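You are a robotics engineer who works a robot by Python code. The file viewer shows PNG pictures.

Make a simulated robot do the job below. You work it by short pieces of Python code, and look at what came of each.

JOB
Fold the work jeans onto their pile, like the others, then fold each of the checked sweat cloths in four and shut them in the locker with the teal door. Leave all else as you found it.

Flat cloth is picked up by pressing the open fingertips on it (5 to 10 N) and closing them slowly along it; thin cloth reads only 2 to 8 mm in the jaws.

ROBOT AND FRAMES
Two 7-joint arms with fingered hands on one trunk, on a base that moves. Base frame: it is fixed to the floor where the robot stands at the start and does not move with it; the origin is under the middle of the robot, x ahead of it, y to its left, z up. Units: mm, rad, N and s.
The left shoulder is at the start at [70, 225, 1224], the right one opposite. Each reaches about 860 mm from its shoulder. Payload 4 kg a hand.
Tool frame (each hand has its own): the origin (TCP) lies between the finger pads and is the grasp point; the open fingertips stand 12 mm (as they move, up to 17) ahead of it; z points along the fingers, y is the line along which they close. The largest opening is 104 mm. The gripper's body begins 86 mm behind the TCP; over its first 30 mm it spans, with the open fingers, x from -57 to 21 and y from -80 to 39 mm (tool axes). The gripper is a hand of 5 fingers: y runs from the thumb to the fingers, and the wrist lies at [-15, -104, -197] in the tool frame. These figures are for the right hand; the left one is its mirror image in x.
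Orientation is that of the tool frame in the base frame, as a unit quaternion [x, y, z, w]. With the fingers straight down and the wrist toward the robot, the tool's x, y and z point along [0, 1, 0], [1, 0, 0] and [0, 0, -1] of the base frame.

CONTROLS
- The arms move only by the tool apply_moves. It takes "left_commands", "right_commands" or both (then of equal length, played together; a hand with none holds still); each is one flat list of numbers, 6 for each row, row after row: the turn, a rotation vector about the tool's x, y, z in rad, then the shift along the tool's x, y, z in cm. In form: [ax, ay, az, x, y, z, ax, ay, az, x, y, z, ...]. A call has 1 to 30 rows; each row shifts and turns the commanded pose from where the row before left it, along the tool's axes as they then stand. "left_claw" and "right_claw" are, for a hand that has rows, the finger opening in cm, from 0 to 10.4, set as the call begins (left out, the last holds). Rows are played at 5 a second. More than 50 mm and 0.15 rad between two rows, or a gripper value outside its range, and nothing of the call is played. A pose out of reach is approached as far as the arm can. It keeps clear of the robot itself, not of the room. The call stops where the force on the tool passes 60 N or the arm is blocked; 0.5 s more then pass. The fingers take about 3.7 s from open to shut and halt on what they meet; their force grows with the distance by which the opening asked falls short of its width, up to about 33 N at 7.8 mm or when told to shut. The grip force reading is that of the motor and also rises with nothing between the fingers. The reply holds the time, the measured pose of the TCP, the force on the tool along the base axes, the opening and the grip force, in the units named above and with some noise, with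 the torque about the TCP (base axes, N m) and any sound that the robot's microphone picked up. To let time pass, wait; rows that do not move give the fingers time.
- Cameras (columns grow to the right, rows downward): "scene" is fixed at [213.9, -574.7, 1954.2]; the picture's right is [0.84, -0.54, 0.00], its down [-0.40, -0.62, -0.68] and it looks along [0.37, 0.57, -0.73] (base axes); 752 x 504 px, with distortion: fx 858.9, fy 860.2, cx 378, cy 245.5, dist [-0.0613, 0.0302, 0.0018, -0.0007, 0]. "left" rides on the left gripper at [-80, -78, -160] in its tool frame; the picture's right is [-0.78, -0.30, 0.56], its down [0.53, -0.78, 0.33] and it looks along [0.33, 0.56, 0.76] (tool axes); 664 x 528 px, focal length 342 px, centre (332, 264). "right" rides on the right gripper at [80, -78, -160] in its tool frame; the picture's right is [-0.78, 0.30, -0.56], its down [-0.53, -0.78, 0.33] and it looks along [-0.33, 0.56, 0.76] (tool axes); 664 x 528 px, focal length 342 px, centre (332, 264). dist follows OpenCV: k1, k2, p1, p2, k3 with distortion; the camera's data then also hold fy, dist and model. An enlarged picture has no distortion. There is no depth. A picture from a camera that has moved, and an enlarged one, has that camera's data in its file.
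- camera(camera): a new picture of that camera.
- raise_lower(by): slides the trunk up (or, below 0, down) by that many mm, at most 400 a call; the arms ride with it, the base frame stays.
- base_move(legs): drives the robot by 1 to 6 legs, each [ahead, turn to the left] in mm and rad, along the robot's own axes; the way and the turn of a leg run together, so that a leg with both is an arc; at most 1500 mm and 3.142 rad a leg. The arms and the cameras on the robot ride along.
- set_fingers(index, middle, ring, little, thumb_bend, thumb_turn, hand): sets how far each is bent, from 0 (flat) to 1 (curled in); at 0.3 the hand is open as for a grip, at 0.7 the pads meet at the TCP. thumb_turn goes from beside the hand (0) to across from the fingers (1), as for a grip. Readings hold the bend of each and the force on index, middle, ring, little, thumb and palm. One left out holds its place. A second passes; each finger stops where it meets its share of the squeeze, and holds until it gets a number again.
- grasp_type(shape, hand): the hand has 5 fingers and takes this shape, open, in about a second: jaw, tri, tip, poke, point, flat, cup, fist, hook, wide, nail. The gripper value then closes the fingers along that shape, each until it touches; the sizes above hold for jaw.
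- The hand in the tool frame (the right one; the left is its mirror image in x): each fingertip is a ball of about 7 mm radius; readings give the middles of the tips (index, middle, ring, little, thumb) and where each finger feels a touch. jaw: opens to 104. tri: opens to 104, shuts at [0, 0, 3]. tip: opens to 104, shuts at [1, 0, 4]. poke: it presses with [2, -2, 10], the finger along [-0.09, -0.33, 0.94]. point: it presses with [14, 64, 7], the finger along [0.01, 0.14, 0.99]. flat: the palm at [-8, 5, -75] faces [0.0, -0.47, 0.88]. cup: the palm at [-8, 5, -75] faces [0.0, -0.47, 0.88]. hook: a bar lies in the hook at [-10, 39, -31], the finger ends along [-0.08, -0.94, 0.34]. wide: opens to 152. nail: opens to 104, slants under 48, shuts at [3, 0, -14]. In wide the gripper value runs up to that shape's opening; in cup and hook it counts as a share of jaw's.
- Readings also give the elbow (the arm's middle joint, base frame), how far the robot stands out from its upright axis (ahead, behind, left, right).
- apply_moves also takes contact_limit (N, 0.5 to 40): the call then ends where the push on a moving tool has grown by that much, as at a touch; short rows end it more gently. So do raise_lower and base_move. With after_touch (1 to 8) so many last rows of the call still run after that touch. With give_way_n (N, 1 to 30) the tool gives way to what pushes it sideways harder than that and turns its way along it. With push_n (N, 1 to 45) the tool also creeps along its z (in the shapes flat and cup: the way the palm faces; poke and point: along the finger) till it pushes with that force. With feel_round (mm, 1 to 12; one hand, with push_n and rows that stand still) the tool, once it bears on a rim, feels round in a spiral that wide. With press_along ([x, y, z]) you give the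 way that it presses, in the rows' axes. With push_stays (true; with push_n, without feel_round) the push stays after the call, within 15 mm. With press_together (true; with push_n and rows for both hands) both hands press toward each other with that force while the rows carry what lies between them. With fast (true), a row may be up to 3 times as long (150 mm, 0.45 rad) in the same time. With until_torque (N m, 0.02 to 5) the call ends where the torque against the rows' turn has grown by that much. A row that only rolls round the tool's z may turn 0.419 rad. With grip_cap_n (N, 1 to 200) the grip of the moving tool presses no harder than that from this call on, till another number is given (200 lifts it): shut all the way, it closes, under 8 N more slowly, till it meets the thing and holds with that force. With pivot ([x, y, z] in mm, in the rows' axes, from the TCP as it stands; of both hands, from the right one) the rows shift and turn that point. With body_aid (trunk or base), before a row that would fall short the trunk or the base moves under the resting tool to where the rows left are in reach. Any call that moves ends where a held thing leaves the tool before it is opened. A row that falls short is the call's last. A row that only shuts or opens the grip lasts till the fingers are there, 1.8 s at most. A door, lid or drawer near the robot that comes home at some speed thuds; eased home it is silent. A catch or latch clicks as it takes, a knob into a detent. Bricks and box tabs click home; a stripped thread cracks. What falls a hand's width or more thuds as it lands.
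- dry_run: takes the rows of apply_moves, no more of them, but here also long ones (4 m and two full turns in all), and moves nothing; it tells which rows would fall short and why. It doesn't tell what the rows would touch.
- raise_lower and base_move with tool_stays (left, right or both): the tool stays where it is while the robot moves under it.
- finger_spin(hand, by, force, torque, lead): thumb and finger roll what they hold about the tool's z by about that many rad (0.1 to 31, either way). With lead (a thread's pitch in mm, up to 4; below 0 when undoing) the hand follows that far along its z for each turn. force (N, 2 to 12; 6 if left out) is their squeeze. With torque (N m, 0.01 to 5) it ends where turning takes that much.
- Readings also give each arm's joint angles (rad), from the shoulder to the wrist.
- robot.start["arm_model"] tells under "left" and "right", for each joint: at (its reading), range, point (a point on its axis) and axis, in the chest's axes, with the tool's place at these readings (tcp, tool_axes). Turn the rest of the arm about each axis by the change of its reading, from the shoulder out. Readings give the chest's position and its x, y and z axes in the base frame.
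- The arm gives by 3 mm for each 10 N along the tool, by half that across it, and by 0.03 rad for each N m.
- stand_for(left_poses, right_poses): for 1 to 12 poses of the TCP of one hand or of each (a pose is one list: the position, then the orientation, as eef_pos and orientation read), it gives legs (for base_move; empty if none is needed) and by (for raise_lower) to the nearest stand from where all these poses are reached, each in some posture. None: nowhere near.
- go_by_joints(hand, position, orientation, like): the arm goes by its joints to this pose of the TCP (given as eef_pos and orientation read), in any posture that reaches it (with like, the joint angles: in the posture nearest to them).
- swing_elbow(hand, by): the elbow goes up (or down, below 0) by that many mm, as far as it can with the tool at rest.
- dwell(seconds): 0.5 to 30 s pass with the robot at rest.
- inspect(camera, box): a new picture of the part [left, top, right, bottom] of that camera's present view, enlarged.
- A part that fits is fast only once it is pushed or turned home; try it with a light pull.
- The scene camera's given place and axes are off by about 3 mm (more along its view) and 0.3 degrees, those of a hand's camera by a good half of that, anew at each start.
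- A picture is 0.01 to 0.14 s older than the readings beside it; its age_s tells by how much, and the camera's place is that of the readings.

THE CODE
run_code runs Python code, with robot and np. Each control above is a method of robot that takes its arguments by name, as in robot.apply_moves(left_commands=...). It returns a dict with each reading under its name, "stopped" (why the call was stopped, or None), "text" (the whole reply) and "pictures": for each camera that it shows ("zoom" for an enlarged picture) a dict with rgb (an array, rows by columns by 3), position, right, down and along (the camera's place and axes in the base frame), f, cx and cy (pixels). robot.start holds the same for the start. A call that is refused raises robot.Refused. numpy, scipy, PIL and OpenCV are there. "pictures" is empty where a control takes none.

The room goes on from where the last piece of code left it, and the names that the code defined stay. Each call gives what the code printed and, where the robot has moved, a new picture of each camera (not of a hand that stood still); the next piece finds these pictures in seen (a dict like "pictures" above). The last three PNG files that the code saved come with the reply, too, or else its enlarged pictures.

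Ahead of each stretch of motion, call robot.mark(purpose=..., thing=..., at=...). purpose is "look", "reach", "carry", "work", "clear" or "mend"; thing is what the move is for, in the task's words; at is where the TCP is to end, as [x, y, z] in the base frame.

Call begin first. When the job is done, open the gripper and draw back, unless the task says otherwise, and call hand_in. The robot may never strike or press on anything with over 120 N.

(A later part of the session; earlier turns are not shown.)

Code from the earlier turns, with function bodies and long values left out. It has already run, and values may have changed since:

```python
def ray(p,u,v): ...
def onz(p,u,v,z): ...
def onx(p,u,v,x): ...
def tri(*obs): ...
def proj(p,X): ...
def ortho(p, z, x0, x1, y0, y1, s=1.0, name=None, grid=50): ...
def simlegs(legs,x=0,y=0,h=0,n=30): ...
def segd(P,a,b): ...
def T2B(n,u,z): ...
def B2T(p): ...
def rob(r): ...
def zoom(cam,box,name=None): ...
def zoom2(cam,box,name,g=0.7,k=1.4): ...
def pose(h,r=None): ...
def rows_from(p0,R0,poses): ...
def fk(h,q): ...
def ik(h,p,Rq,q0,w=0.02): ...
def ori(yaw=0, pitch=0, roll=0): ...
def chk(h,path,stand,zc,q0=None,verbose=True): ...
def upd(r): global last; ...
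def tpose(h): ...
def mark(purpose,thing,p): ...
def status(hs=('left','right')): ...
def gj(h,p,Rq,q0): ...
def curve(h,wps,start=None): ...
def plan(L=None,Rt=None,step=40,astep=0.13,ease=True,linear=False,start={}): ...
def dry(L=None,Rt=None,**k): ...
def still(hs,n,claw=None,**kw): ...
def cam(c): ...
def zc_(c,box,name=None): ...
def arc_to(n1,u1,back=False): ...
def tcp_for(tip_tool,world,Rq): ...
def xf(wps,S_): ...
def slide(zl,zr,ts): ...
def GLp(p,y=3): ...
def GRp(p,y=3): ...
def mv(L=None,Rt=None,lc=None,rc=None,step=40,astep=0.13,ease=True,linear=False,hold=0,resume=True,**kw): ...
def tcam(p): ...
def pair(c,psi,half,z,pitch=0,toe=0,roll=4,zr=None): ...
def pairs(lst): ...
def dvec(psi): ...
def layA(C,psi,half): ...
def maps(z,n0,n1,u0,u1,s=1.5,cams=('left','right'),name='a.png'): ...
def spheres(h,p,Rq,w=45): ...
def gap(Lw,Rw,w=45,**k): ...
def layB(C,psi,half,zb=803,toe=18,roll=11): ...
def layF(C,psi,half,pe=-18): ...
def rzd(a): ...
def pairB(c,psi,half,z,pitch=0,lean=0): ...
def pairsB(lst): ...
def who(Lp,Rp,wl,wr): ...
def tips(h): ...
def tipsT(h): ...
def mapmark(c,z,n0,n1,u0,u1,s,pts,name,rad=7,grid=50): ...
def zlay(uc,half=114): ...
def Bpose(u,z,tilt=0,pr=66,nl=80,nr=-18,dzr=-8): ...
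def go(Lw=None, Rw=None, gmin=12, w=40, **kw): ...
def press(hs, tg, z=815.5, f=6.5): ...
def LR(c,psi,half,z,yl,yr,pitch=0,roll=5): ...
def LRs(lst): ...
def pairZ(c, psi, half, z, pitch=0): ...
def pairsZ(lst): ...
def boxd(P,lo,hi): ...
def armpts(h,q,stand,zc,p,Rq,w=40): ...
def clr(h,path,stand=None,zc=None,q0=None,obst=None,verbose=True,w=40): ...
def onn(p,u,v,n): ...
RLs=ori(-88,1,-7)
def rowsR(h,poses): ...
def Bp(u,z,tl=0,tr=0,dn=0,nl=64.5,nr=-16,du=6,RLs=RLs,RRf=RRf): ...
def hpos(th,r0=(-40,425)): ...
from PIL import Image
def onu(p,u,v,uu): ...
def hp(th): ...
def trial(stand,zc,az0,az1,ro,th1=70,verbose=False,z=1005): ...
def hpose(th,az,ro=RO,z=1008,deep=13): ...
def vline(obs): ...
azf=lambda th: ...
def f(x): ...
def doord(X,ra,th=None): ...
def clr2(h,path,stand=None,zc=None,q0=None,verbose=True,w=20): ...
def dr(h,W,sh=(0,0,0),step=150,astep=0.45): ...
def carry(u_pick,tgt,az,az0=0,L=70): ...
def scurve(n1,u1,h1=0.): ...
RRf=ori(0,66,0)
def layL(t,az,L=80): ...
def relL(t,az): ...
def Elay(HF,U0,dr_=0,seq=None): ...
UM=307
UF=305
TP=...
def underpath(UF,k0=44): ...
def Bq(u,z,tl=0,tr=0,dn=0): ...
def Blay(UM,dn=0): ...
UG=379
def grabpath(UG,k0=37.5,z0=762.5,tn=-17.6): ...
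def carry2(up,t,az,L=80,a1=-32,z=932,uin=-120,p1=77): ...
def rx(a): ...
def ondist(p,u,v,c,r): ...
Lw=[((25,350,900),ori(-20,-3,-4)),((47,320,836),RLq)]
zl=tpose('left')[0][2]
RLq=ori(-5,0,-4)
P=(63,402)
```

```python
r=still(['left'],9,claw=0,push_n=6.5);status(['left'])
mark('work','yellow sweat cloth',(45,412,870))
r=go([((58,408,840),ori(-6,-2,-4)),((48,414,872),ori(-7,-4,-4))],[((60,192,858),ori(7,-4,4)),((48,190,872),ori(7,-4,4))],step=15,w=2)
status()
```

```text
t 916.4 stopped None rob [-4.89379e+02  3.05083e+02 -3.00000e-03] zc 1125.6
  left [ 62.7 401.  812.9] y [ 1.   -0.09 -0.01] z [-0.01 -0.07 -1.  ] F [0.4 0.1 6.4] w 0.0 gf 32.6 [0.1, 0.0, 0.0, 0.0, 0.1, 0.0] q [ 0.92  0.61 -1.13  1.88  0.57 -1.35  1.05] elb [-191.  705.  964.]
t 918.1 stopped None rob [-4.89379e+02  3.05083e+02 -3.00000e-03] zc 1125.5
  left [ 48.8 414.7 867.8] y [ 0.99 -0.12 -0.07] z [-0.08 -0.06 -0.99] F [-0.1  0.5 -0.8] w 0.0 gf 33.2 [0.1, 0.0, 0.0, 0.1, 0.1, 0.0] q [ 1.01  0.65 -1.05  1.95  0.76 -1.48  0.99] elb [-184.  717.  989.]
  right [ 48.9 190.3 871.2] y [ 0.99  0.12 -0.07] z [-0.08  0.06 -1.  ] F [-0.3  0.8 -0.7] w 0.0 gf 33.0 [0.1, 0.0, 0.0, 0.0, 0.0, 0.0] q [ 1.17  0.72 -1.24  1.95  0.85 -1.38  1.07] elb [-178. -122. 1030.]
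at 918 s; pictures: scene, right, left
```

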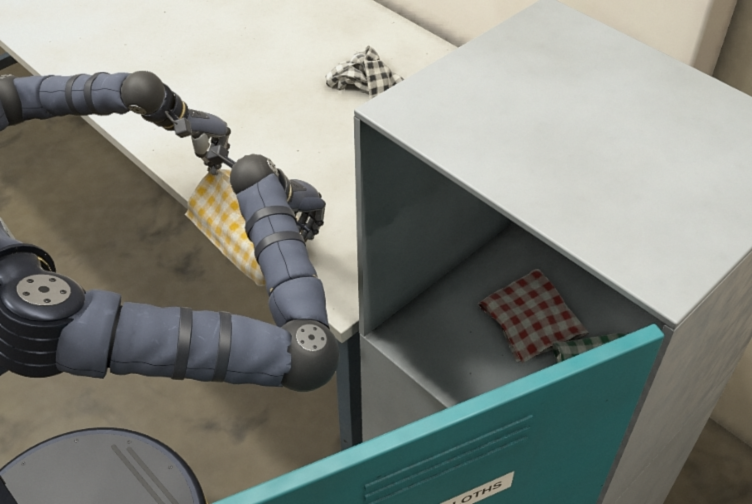

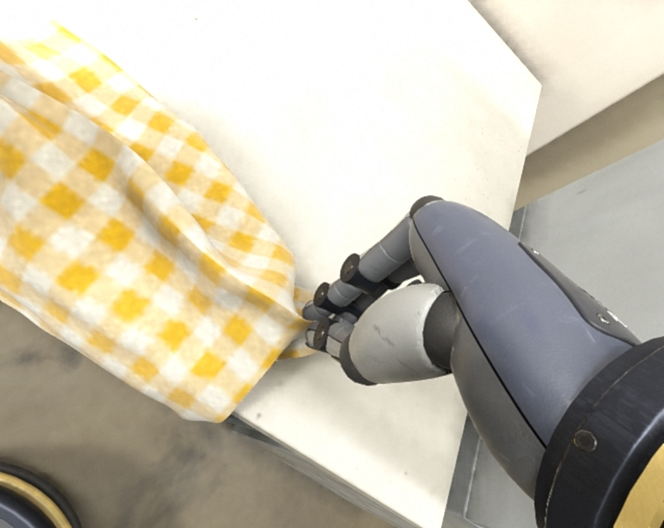

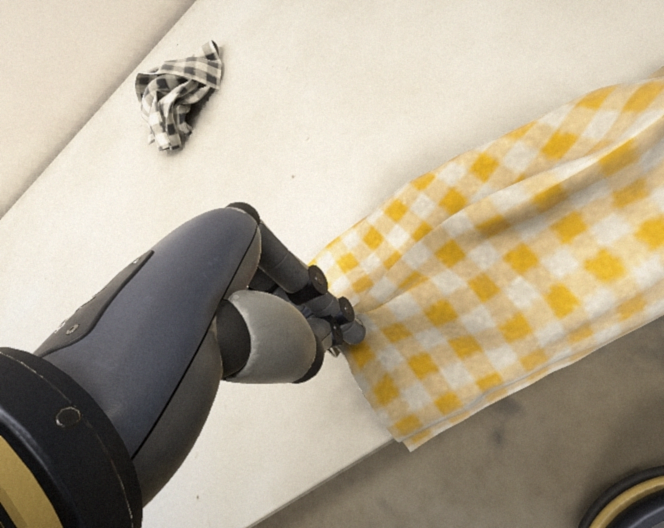

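```python
U0=303
Lw,Rw=Elay(113,U0)
mark('work','yellow sweat cloth',(-55,U0-113,960))
r=go([((20,U0+113,935),ori(-7,-6,-4)),((-15,U0+113,970),ori(-7,-8,-4)),Lw[0]],[((20,U0-113,935),ori(7,-6,4)),((-15,U0-113,970),ori(7,-8,4)),Rw[0]],step=20,w=2)
status()
ps=cam('scene');z=zc_('scene',[120,120,340,340],'a.png')
```

```text
t 920.9 stopped None rob [-4.89379e+02  3.05083e+02 -3.00000e-03] zc 1125.7
  left [-56.5 416.  960.4] y [ 0.98 -0.12 -0.17] z [-0.18 -0.05 -0.98] F [ 0.2 -0.   2.9] w 0.0 gf 32.8 [0.0, 0.0, 0.0, 0.0, 0.0, 0.1] q [ 1.26  0.73 -1.05  2.26  1.12 -1.75  1.24] elb [-171.  737. 1056.]
  right [-55.4 190.1 960.4] y [ 0.98  0.11 -0.17] z [-0.18  0.05 -0.98] F [-1.3  1.4  0.2] w 0.0 gf 32.7 [0.0, 0.0, 0.0, 0.0, 0.0, 0.0] q [ 1.32  0.76 -1.13  2.25  1.16 -1.7   1.26] elb [-175. -136. 1073.]
at 921 s; pictures: scene, right, left, a.png
```

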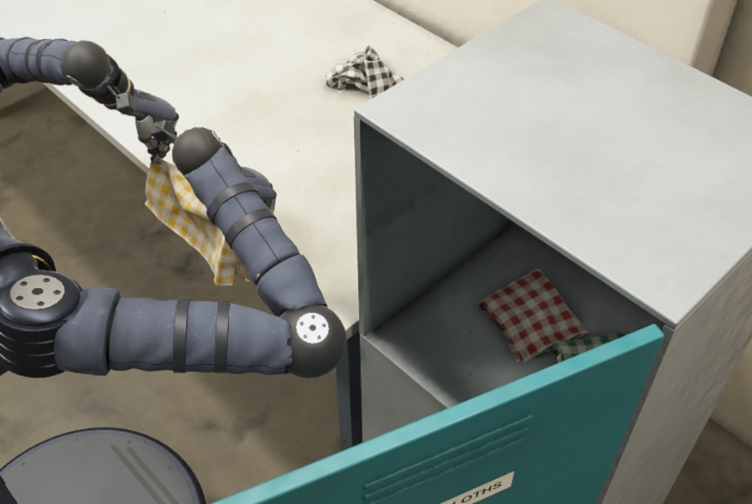

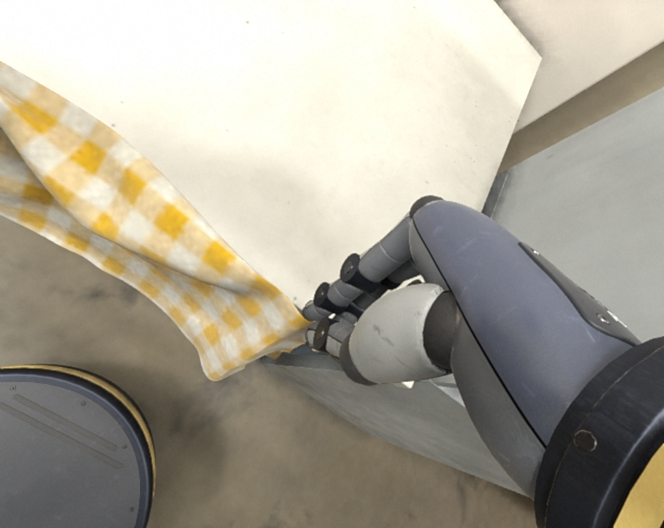

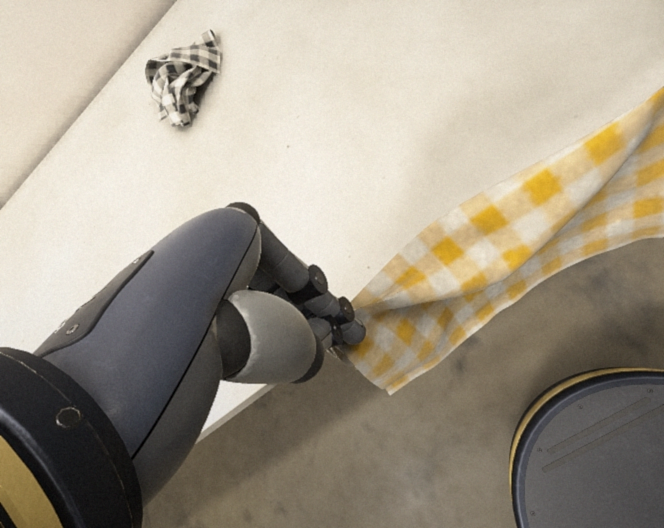

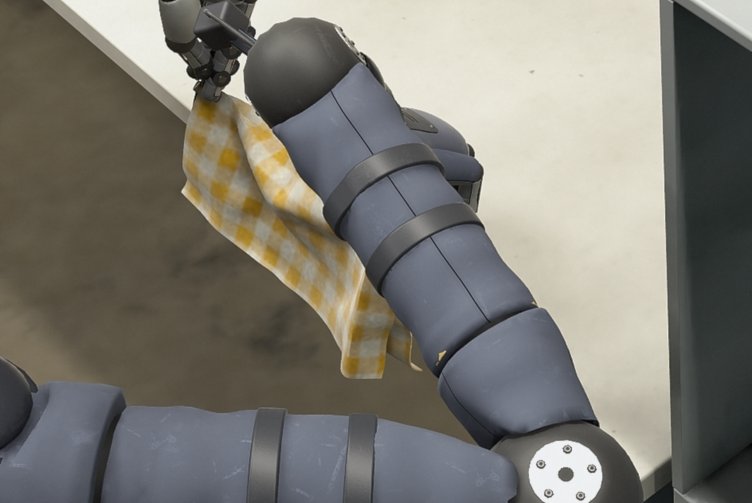

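```python
z1=zc_('left',[320,80,664,420],'a.png');z2=zc_('right',[0,50,350,400],'b.png');z3=zc_('scene',[190,220,270,300],'c.png')
```

```text
at 921 s; pictures: a.png, b.png, c.png
```

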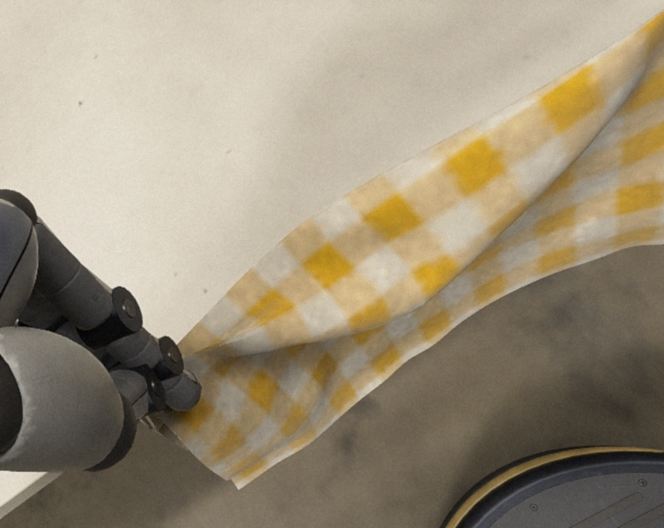

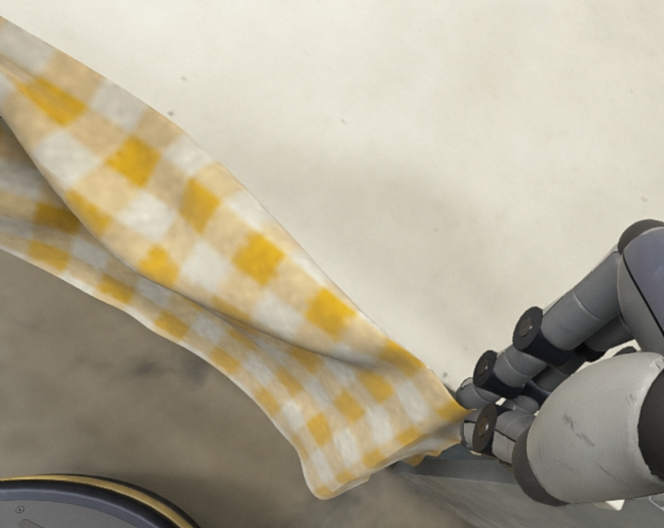

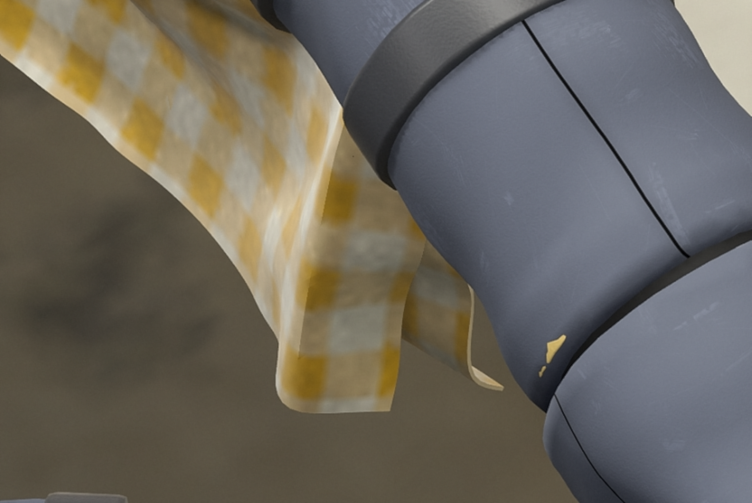

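```python
Lw,Rw=Elay(117,U0)
mark('work','yellow sweat cloth',(-68,U0-117,913))
r=go(Lw[1:2],Rw[1:2],step=17,w=2)
status()
z=zc_('scene',[130,150,310,330],'a.png')
```

```text
t 922.2 stopped None rob [-4.89379e+02  3.05083e+02 -3.00000e-03] zc 1125.6
  left [-67.3 419.8 912.4] y [ 0.97 -0.12 -0.21] z [-0.21 -0.04 -0.98] F [-0.5 -2.1  0.4] w 0.0 gf 33.7 [0.1, 0.1, 0.1, 0.1, 0.1, 0.1] q [ 1.15  0.77 -1.11  2.28  1.04 -1.69  1.24] elb [-187.  745. 1033.]
  right [-67.8 186.2 912.7] y [ 0.97  0.12 -0.21] z [-0.21  0.05 -0.98] F [-0.3  1.2 -0.4] w 0.0 gf 33.2 [0.0, 0.1, 0.0, 0.0, 0.0, 0.1] q [ 1.22  0.8  -1.18  2.28  1.07 -1.64  1.26] elb [-190. -144. 1049.]
at 922 s; pictures: scene, right, left, a.png
```

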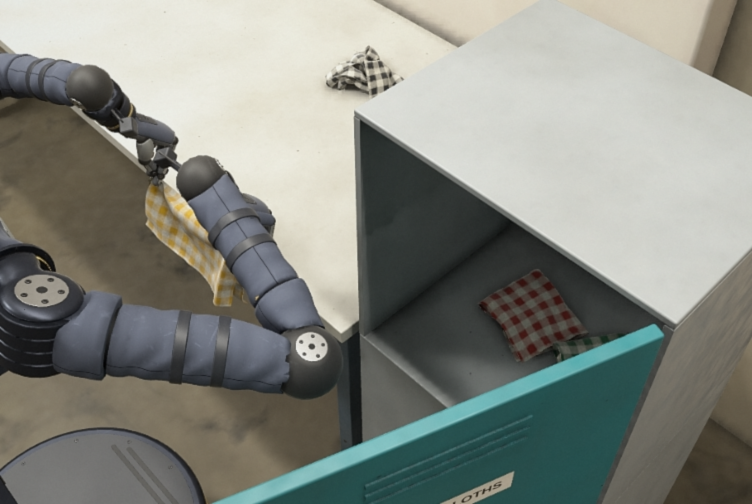

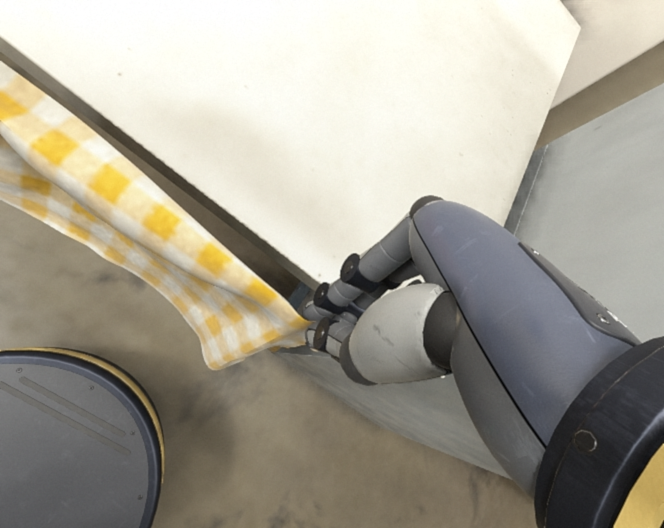

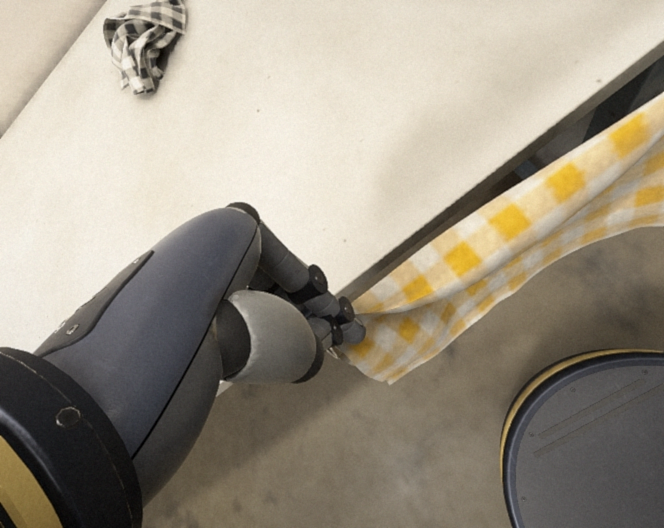

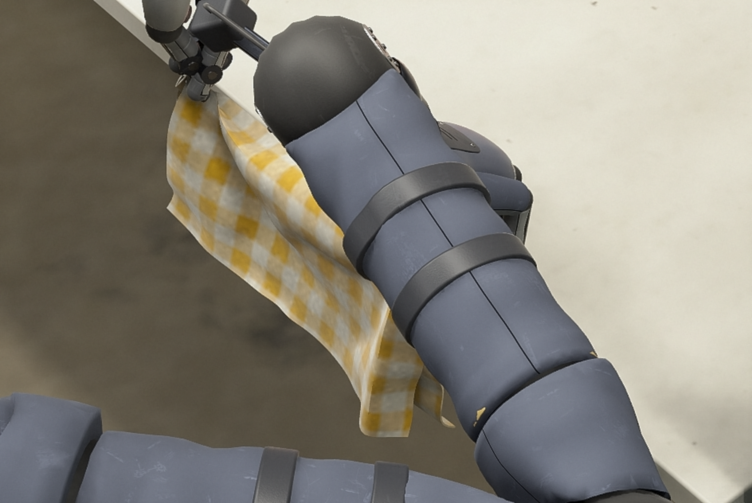

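```python
Lw,Rw=Elay(119,U0)
mark('work','yellow sweat cloth',(68,U0-119,828))
r=go(Lw[2:],Rw[2:],step=17,w=2)
status()
maps(804,-80,130,150,460,s=2.2)
z=zc_('scene',[150,130,330,320],'b.png')
```

```text
t 925.3 stopped None rob [-4.89379e+02  3.05083e+02 -3.00000e-03] zc 1125.5
  left [ 68.2 422.5 827.9] y [ 0.95 -0.12 -0.27] z [-0.28 -0.03 -0.96] F [-0.3 -1.2  1.9] w 0.0 gf 33.1 [0.0, 0.0, 0.0, 0.1, 0.0, 0.0] q [ 1.11  0.6  -1.19  1.68  0.97 -1.43  0.89] elb [-162.  701. 1008.]
  right [ 67.9 184.9 828.3] y [ 0.95  0.12 -0.28] z [-0.28  0.03 -0.96] F [-1.1  1.3 -1.4] w 0.0 gf 32.9 [0.0, 0.0, 0.1, 0.1, 0.1, 0.0] q [ 1.17  0.62 -1.26  1.68  1.01 -1.39  0.9 ] elb [-160.  -96. 1022.]
at 926 s; pictures: scene, right, left, a.png, b.png
```

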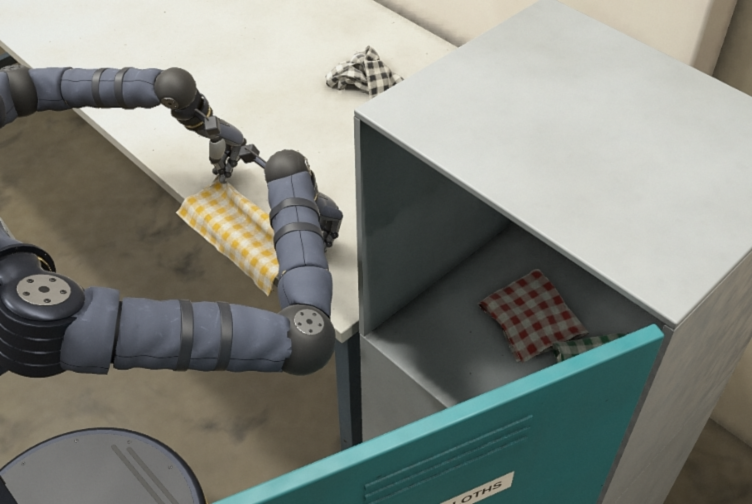

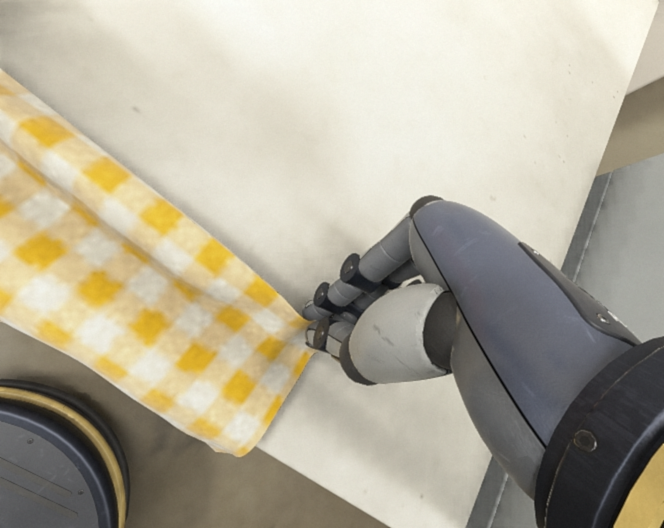

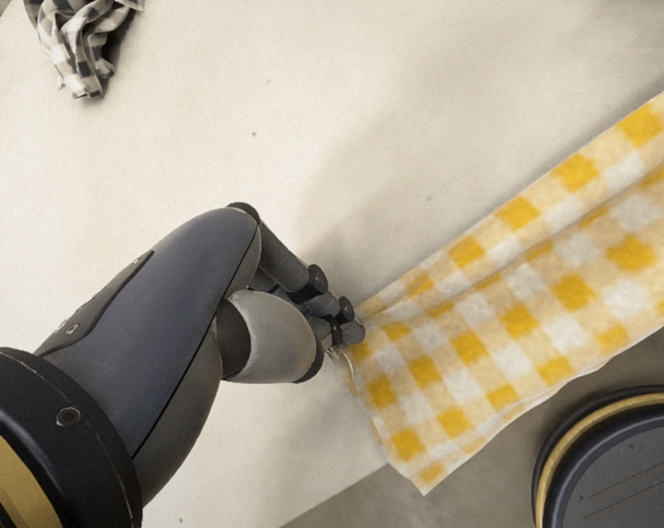

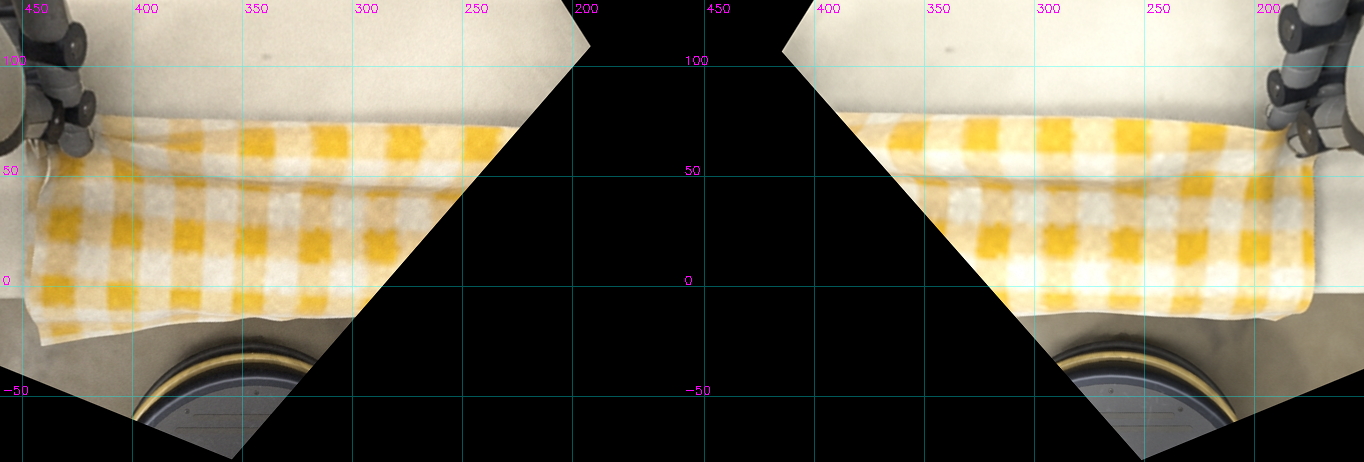

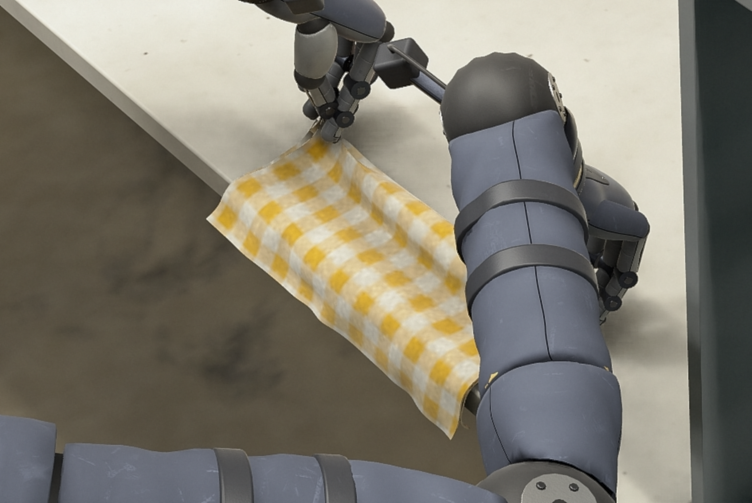

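```python
z1=zc_('left',[320,160,620,500],'a.png');z2=zc_('right',[30,130,350,470],'b.png');z3=zc_('scene',[175,170,295,300],'c.png')
```

```text
at 926 s; pictures: a.png, b.png, c.png
```

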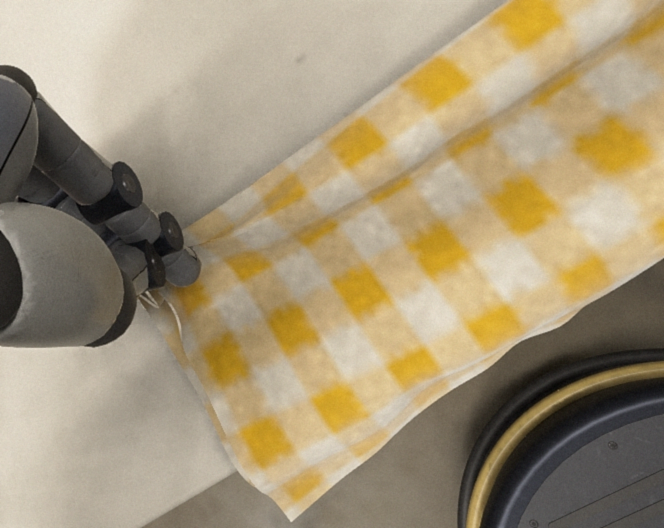

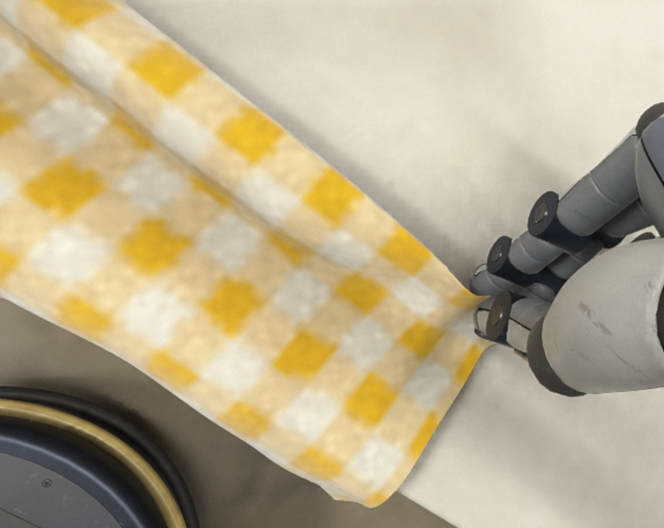

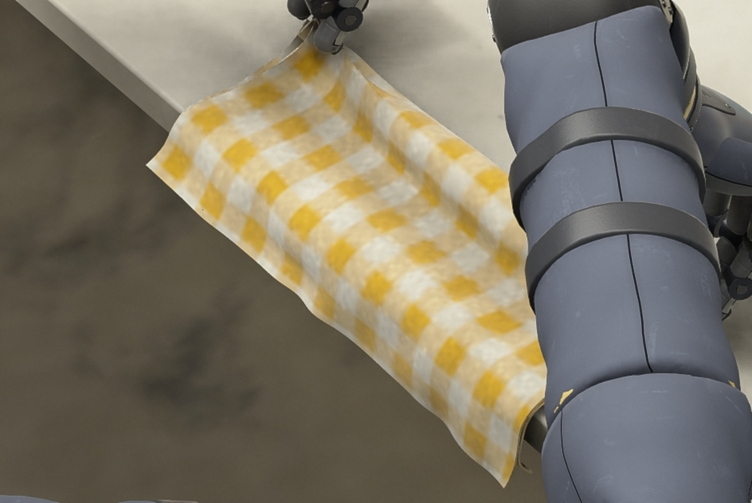

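```python
HF=119
mark('work','yellow sweat cloth',(78,U0-HF,825))
r=go([((78,U0+HF,825),ori(-7,-16,-4))],[((78,U0-HF,825),ori(7,-16,4))],step=6,w=2)
mark('clear','yellow sweat cloth',(78,U0-HF-6,866))
r=still(['left','right'],5,claw=24)
r=go([((79,U0+HF+1,840),ori(-7,-15,-4)),((76,U0+HF+4,870),ori(-12,-10,-4))],[((79,U0-HF-1,840),ori(7,-15,4)),((70,U0-HF-2,872),ori(7,-8,4))],step=14,w=24)
status()
maps(805,-80,130,150,460,s=2.2)
z=zc_('scene',[150,130,330,320],'b.png')
```

```text
t 929.8 stopped None rob [-4.89379e+02  3.05083e+02 -3.00000e-03] zc 1125.8
  left [ 75.7 425.9 870. ] y [ 0.96 -0.2  -0.18] z [-0.19 -0.04 -0.98] F [ 0.3 -2.4 -1.8] w 24.5 gf 0.0 [0.1, 0.0, 0.0, 0.1, 0.0, 0.1] q [ 1.15  0.65 -1.14  1.75  0.98 -1.41  0.82] elb [-166.  715. 1021.]
  right [ 69.5 182.3 871.7] y [ 0.98  0.12 -0.14] z [-0.15  0.05 -0.99] F [ 0.1  1.4 -1.5] w 24.2 gf 0.2 [0.0, 0.0, 0.0, 0.0, 0.1, 0.0] q [ 1.21  0.69 -1.24  1.82  0.94 -1.38  0.98] elb [-168. -114. 1037.]
at 930 s; pictures: scene, right, left, a.png, b.png
```

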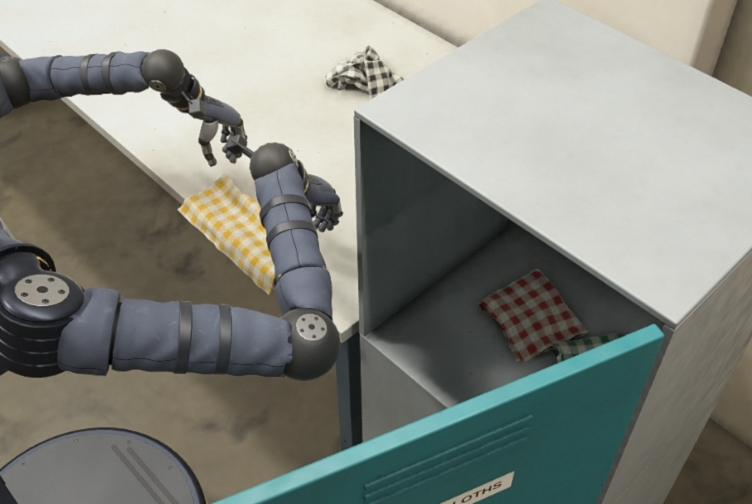

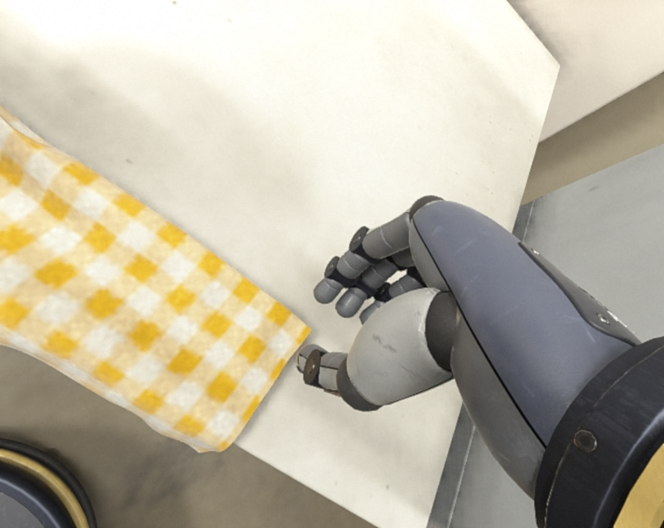

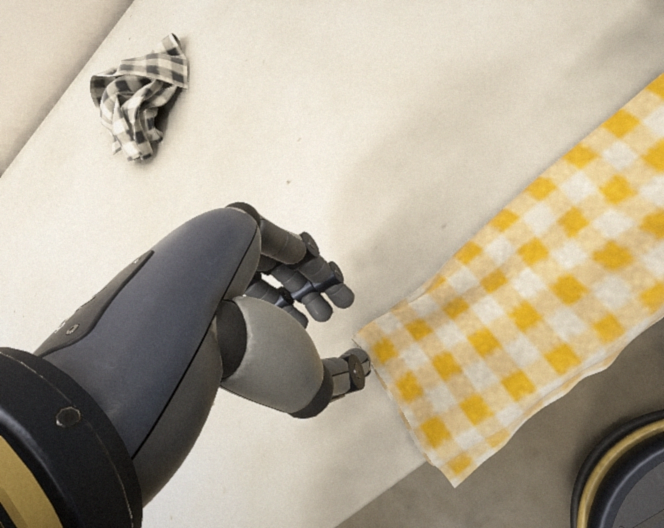

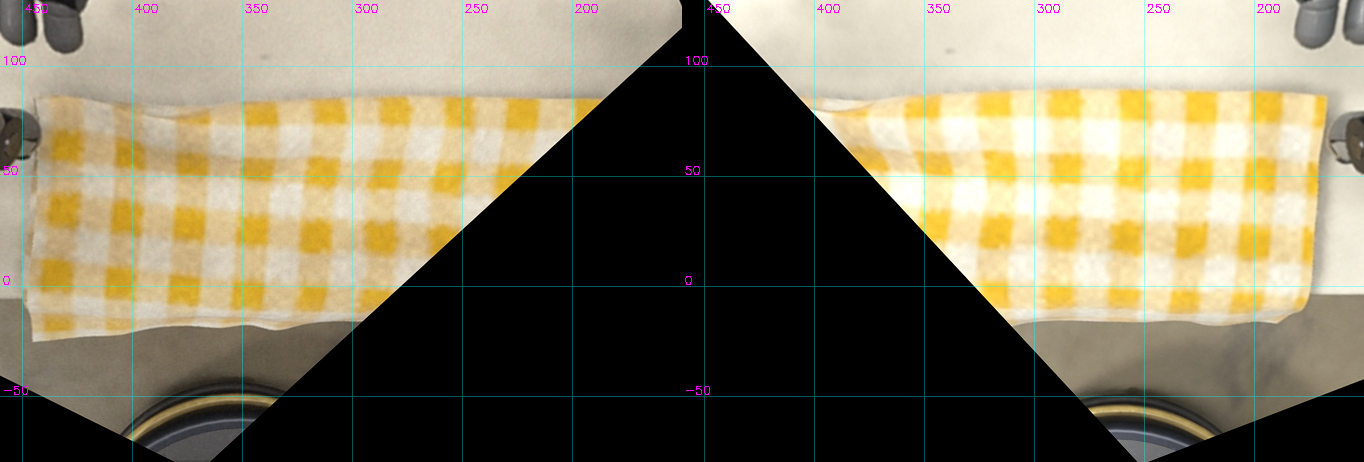

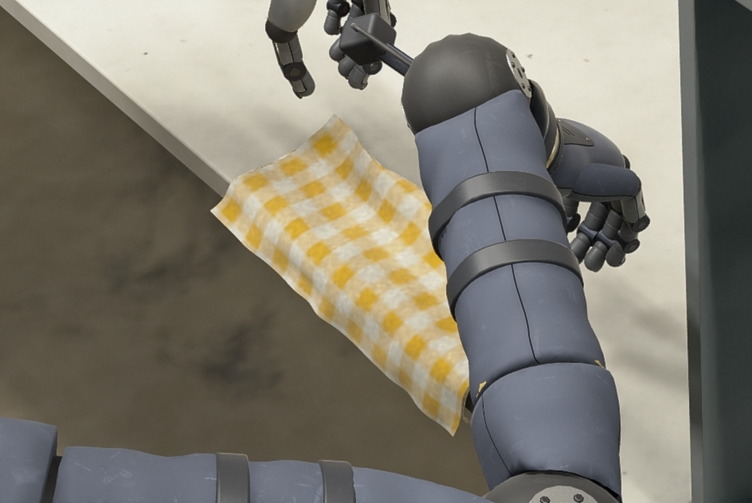

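```python
print(UM,UF,UG,TP); print(underpath(300)[0][0],underpath(300)[-1][0])
UM=307;UF=UM+2
Lw=[((76,395,880),ori(-35,-4,-3)),((70,335,868),ori(-72,0,-5)),((65,UM-1,836),RLs)]
Rw=[((10,200,878),ori(5,22,2)),((-66,255,832),ori(0,56,0)),((-72,UF,783),RRf)]
print(gap(Lw,Rw,50))
o=plan(Lw,Rw,step=30)
q,out=clr2('right',o['right'][1],verbose=False,w=60);print(out.min(0),out.max(0)[0])
q,out=clr2('left',o['left'][1],verbose=False,w=34);print(out.min(0),out.max(0)[0])
```

```text
307 305 379 [(-1, 747), (-3, 754), (-8, 760), (-16, 766), (-22, 773), (-25, 780), (-26, 786), (-26.5, 791), (-26, 795), (-23, 797.5), (-20, 798.5), (-18, 799.5), (-17, 801), (-17, 801), (-17, 801), (-17, 801)]
(13.0684, 300, 785.8568) (-16.6475, 300, 809.0550000000001)
80
[3.21471834e-03 1.31422412e-01 6.67935835e+01 1.72364195e+02
 1.84589963e+02 3.98184365e+01] 0.011085259292411317
[1.39785036e-03 6.19267570e-01 2.66938045e+02 2.77270027e+02
 7.02168091e+02 2.05952311e+01] 0.008296966483373584
at 930 s; pictures: none, as the robot has not moved
```

```python
UM=307;UF=311
Rw=[((10,200,878),ori(5,22,2)),((-66,255,832),ori(0,56,0)),((-72,UF,783),RRf)]
mark('reach','yellow sweat cloth',(65,UM-1,813.5))
r=go(Lw,Rw,lc=34,rc=75,step=32,w=60)
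r=mv([((65,UM-1,814),RLs)],None,step=12)
r=still(['left'],3,push_n=6.5,push_stays=True)
status();print(tipsT('left').round(1));print(tipsT('right').round(1))
maps(805,-60,130,220,400,s=3)
```

```text
t 934.4 stopped None rob [-4.89379e+02  3.05083e+02 -3.00000e-03] zc 1124.7
  left [ 65.3 306.1 813.2] y [ 0.04 -1.    0.02] z [-0.11 -0.02 -0.99] F [-0.1  0.4  5.8] w 34.4 gf 0.0 [0.0, 0.1, 0.0, 0.0, 0.0, 0.0] q [ 1.1   0.34 -1.14  1.24  1.61 -1.24 -0.78] elb [-132.  622.  989.]
  right [-73.2 310.2 783.2] y [0.41 0.   0.91] z [ 0.91  0.01 -0.41] F [ 0.9 -0.9 -1.6] w 76.5 gf 0.0 [0.2, 0.0, 0.1, 0.1, 0.1, 0.2] q [ 0.48  0.33 -1.74  1.78 -1.35 -1.7   1.72] elb [-274.   -7.  841.]
[[ 60.3 281.5 809.9]
 [ 76.7 282.4 808.3]
 [ 92.9 282.9 810.6]
 [109.3 282.3 820.8]
 [ 63.5 331.1 810.3]]
[[-51.8 316.3 821.7]
 [-51.2 299.  822.6]
 [-54.5 283.5 824.3]
 [-66.6 267.7 831.1]
 [-88.1 310.  741.2]]
at 934 s; pictures: scene, right, left, a.png
```

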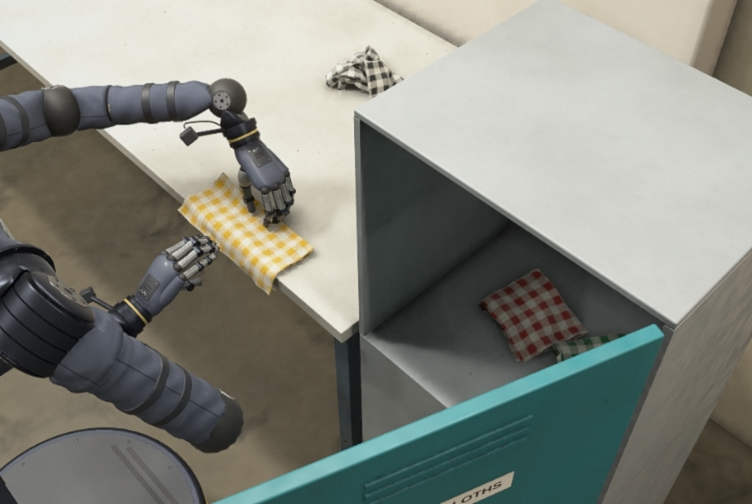

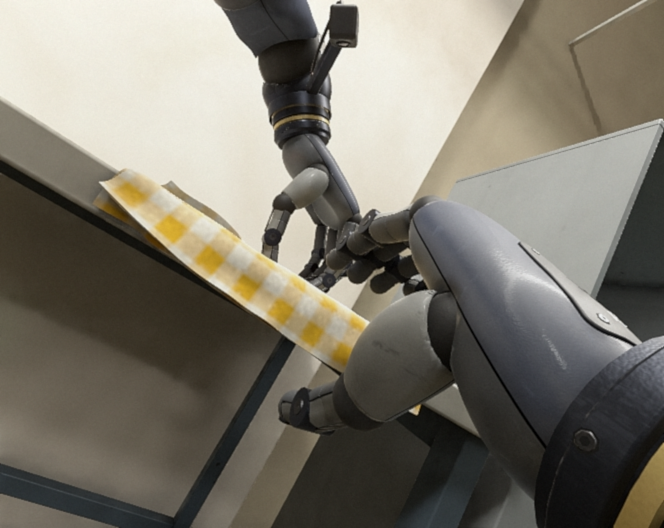

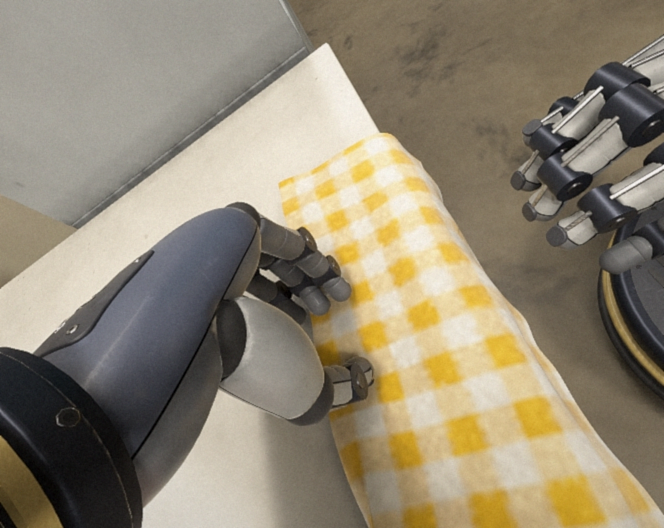

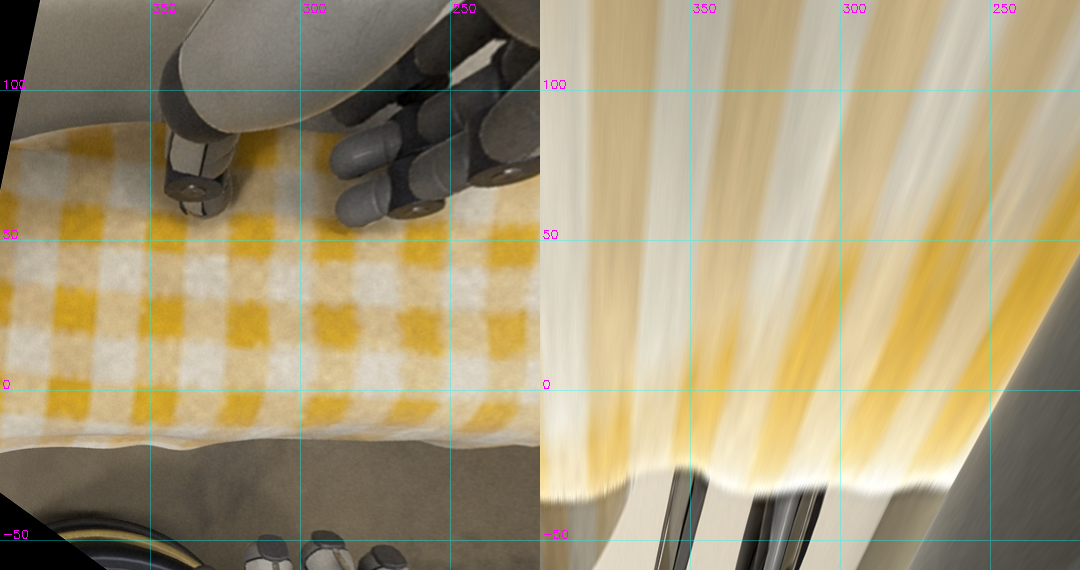

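```python
z=zc_('right',[80,150,400,400],'a.png')
im=Image.open('a.png').convert('RGB');from PIL import ImageDraw
d=ImageDraw.Draw(im)
for zz in (760,770,780,790,800):
    uv=proj(z,[[-17,u,zz] for u in range(260,461,10)])
    d.line([tuple(x[:2]) for x in uv],fill=(0,0,255),width=1);d.text(tuple(uv[-1][:2]),str(zz),fill=(255,0,255))
for u in (280,311,340,400):
    uv=proj(z,[[-17,u,755],[-17,u,805]]);d.line([tuple(x[:2]) for x in uv],fill=(255,0,0));d.text(tuple(uv[0][:2]),str(u),fill=(255,0,255))
im.save('b.png')
```

```text
at 934 s; pictures: a.png, b.png
```

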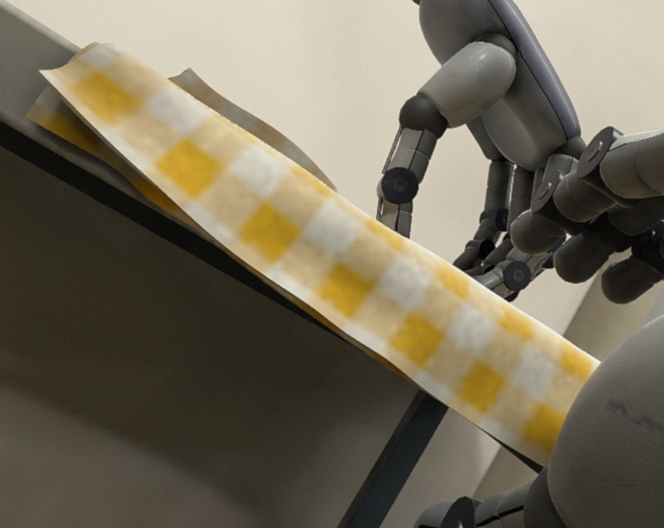

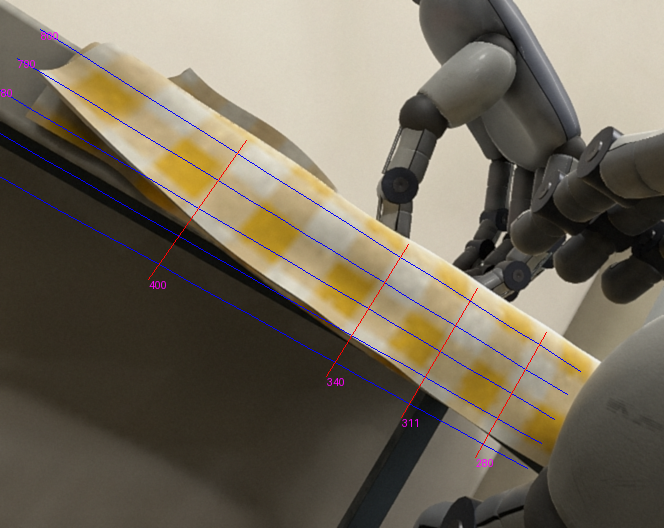

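```python
TP0=list(TP)
TP=[(a,b+dz) for (a,b),dz in zip(TP0,[4,4,4,4,3,2,1]+[0]*9)]
mark('reach','yellow sweat cloth',(-17,UF,809))
r=mv(None,[((-30,UF,783),RRf),((15,UF,785),RRf)],step=24)
print(tipsT('right').round(1));status(['right'])
r=upd(robot.apply_moves(right_commands=rowsR('right',underpath(UF)),right_claw=0))
status();print(tipsT('right').round(1))
TP=TP0
```

```text
[[ 37.4 317.1 823.3]
 [ 37.9 299.8 824.1]
 [ 34.5 284.3 825.9]
 [ 22.4 268.6 832.6]
 [  1.2 310.9 742.7]]
t 935.8 stopped None rob [-4.89379e+02  3.05083e+02 -3.00000e-03] zc 1124.9
  right [ 16.  311.1 784.7] y [0.41 0.   0.91] z [ 0.91  0.   -0.41] F [-0.  -1.1 -2.4] w 76.5 gf 0.0 [0.0, 0.0, 0.0, 0.0, 0.0, 0.1] q [ 0.6   0.3  -1.65  1.64 -1.21 -1.55  1.82] elb [-239.   -0.  860.]
t 939.6 stopped None rob [-4.89379e+02  3.05083e+02 -3.00000e-03] zc 1125.1
  left [ 64.4 305.2 812.7] y [ 0.04 -1.    0.02] z [-0.12 -0.02 -0.99] F [-0.1 -0.6  6.3] w 23.2 gf 0.8 [0.1, 0.0, 0.1, 0.1, 0.0, 0.0] q [ 1.1   0.34 -1.14  1.24  1.61 -1.24 -0.78] elb [-132.  621.  989.]
  right [-18.3 310.7 809.8] y [ 0.41 -0.    0.91] z [ 0.91 -0.   -0.41] F [ 0.1 -1.1 -0.1] w 0.0 gf 33.0 [0.1, 0.0, 0.1, 0.1, 0.0, 0.1] q [ 0.58  0.33 -1.67  1.78 -1.24 -1.62  1.71] elb [-247.   -7.  857.]
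[[-14.3 317.7 809.2]
 [-12.6 298.9 809.2]
 [-19.2 283.9 808.3]
 [-12.6 267.6 850.5]
 [-19.1 308.6 801.6]]
at 940 s; pictures: scene, right, left
```

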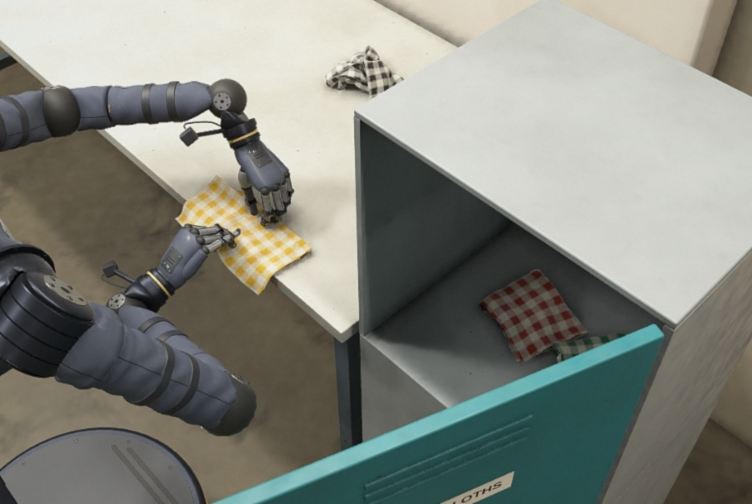

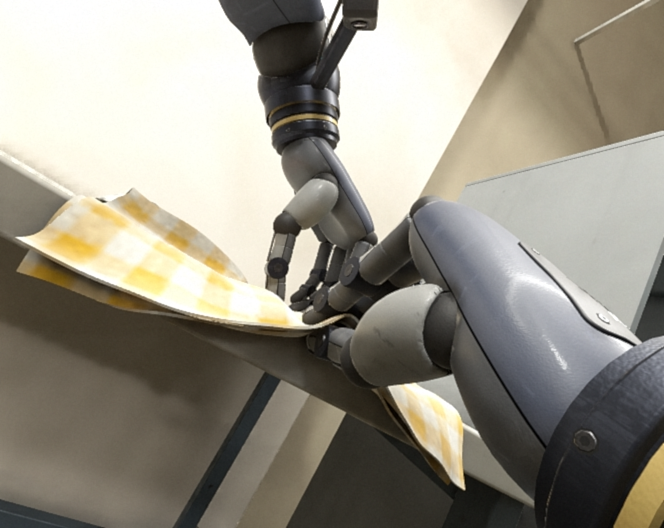

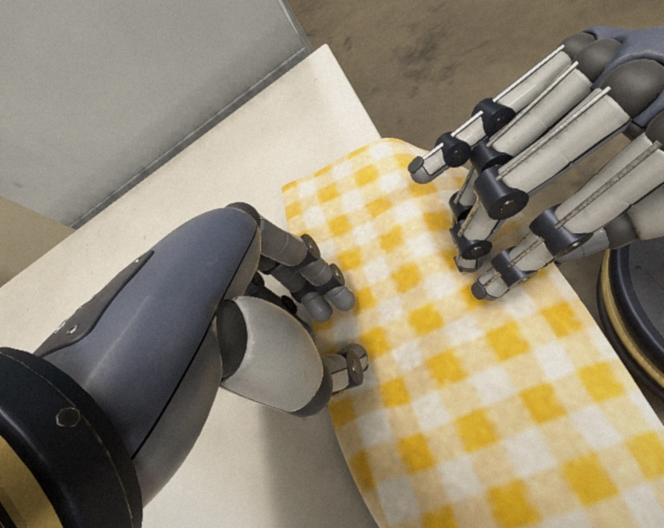

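```python
r=still(['left'],7,claw=0,push_n=6.5);status(['left'])
def Bq(u,z,tl=0,tr=0,dn=0): return Bp(u,z,tl,tr,dn,nl=64.5,nr=-17,du=1)
mark('work','yellow sweat cloth',(-15,UM-2,844))
W=[Bq(UM-2,850,5,7,2)]
r=go([w[0] for w in W],[w[1] for w in W],step=15,gmin=3,w=2)
status()
```

```text
t 942.0 stopped None rob [-4.89379e+02  3.05083e+02 -3.00000e-03] zc 1125.2
  left [ 62.6 305.5 811.3] y [ 0.04 -1.    0.02] z [-0.12 -0.02 -0.99] F [-3.6  0.6  6.2] w 3.0 gf 32.8 [0.0, 0.0, 0.5, 0.1, 0.0, 0.0] q [ 1.1   0.34 -1.14  1.24  1.61 -1.25 -0.78] elb [-133.  621.  988.]
t 943.3 stopped None rob [-4.89379e+02  3.05083e+02 -3.00000e-03] zc 1125.1
  left [ 66.6 305.6 846.9] y [ 0.03 -0.99  0.1 ] z [-0.12 -0.11 -0.99] F [-3.5  0.2  0.2] w 0.8 gf 32.7 [0.0, 0.0, 0.2, 0.1, 0.0, 0.0] q [ 1.11  0.36 -1.08  1.26  1.68 -1.27 -0.8 ] elb [-133.  629.  993.]
  right [-12.9 306.1 842. ] y [0.41 0.11 0.91] z [ 0.91 -0.05 -0.4 ] F [ 3.7 -1.9 -2.1] w 0.0 gf 32.5 [0.1, 0.0, 0.0, 0.1, 0.0, 0.0] q [ 0.63  0.37 -1.65  1.9  -1.19 -1.59  1.52] elb [-236.  -19.  869.]
at 943 s; pictures: scene, right, left
```

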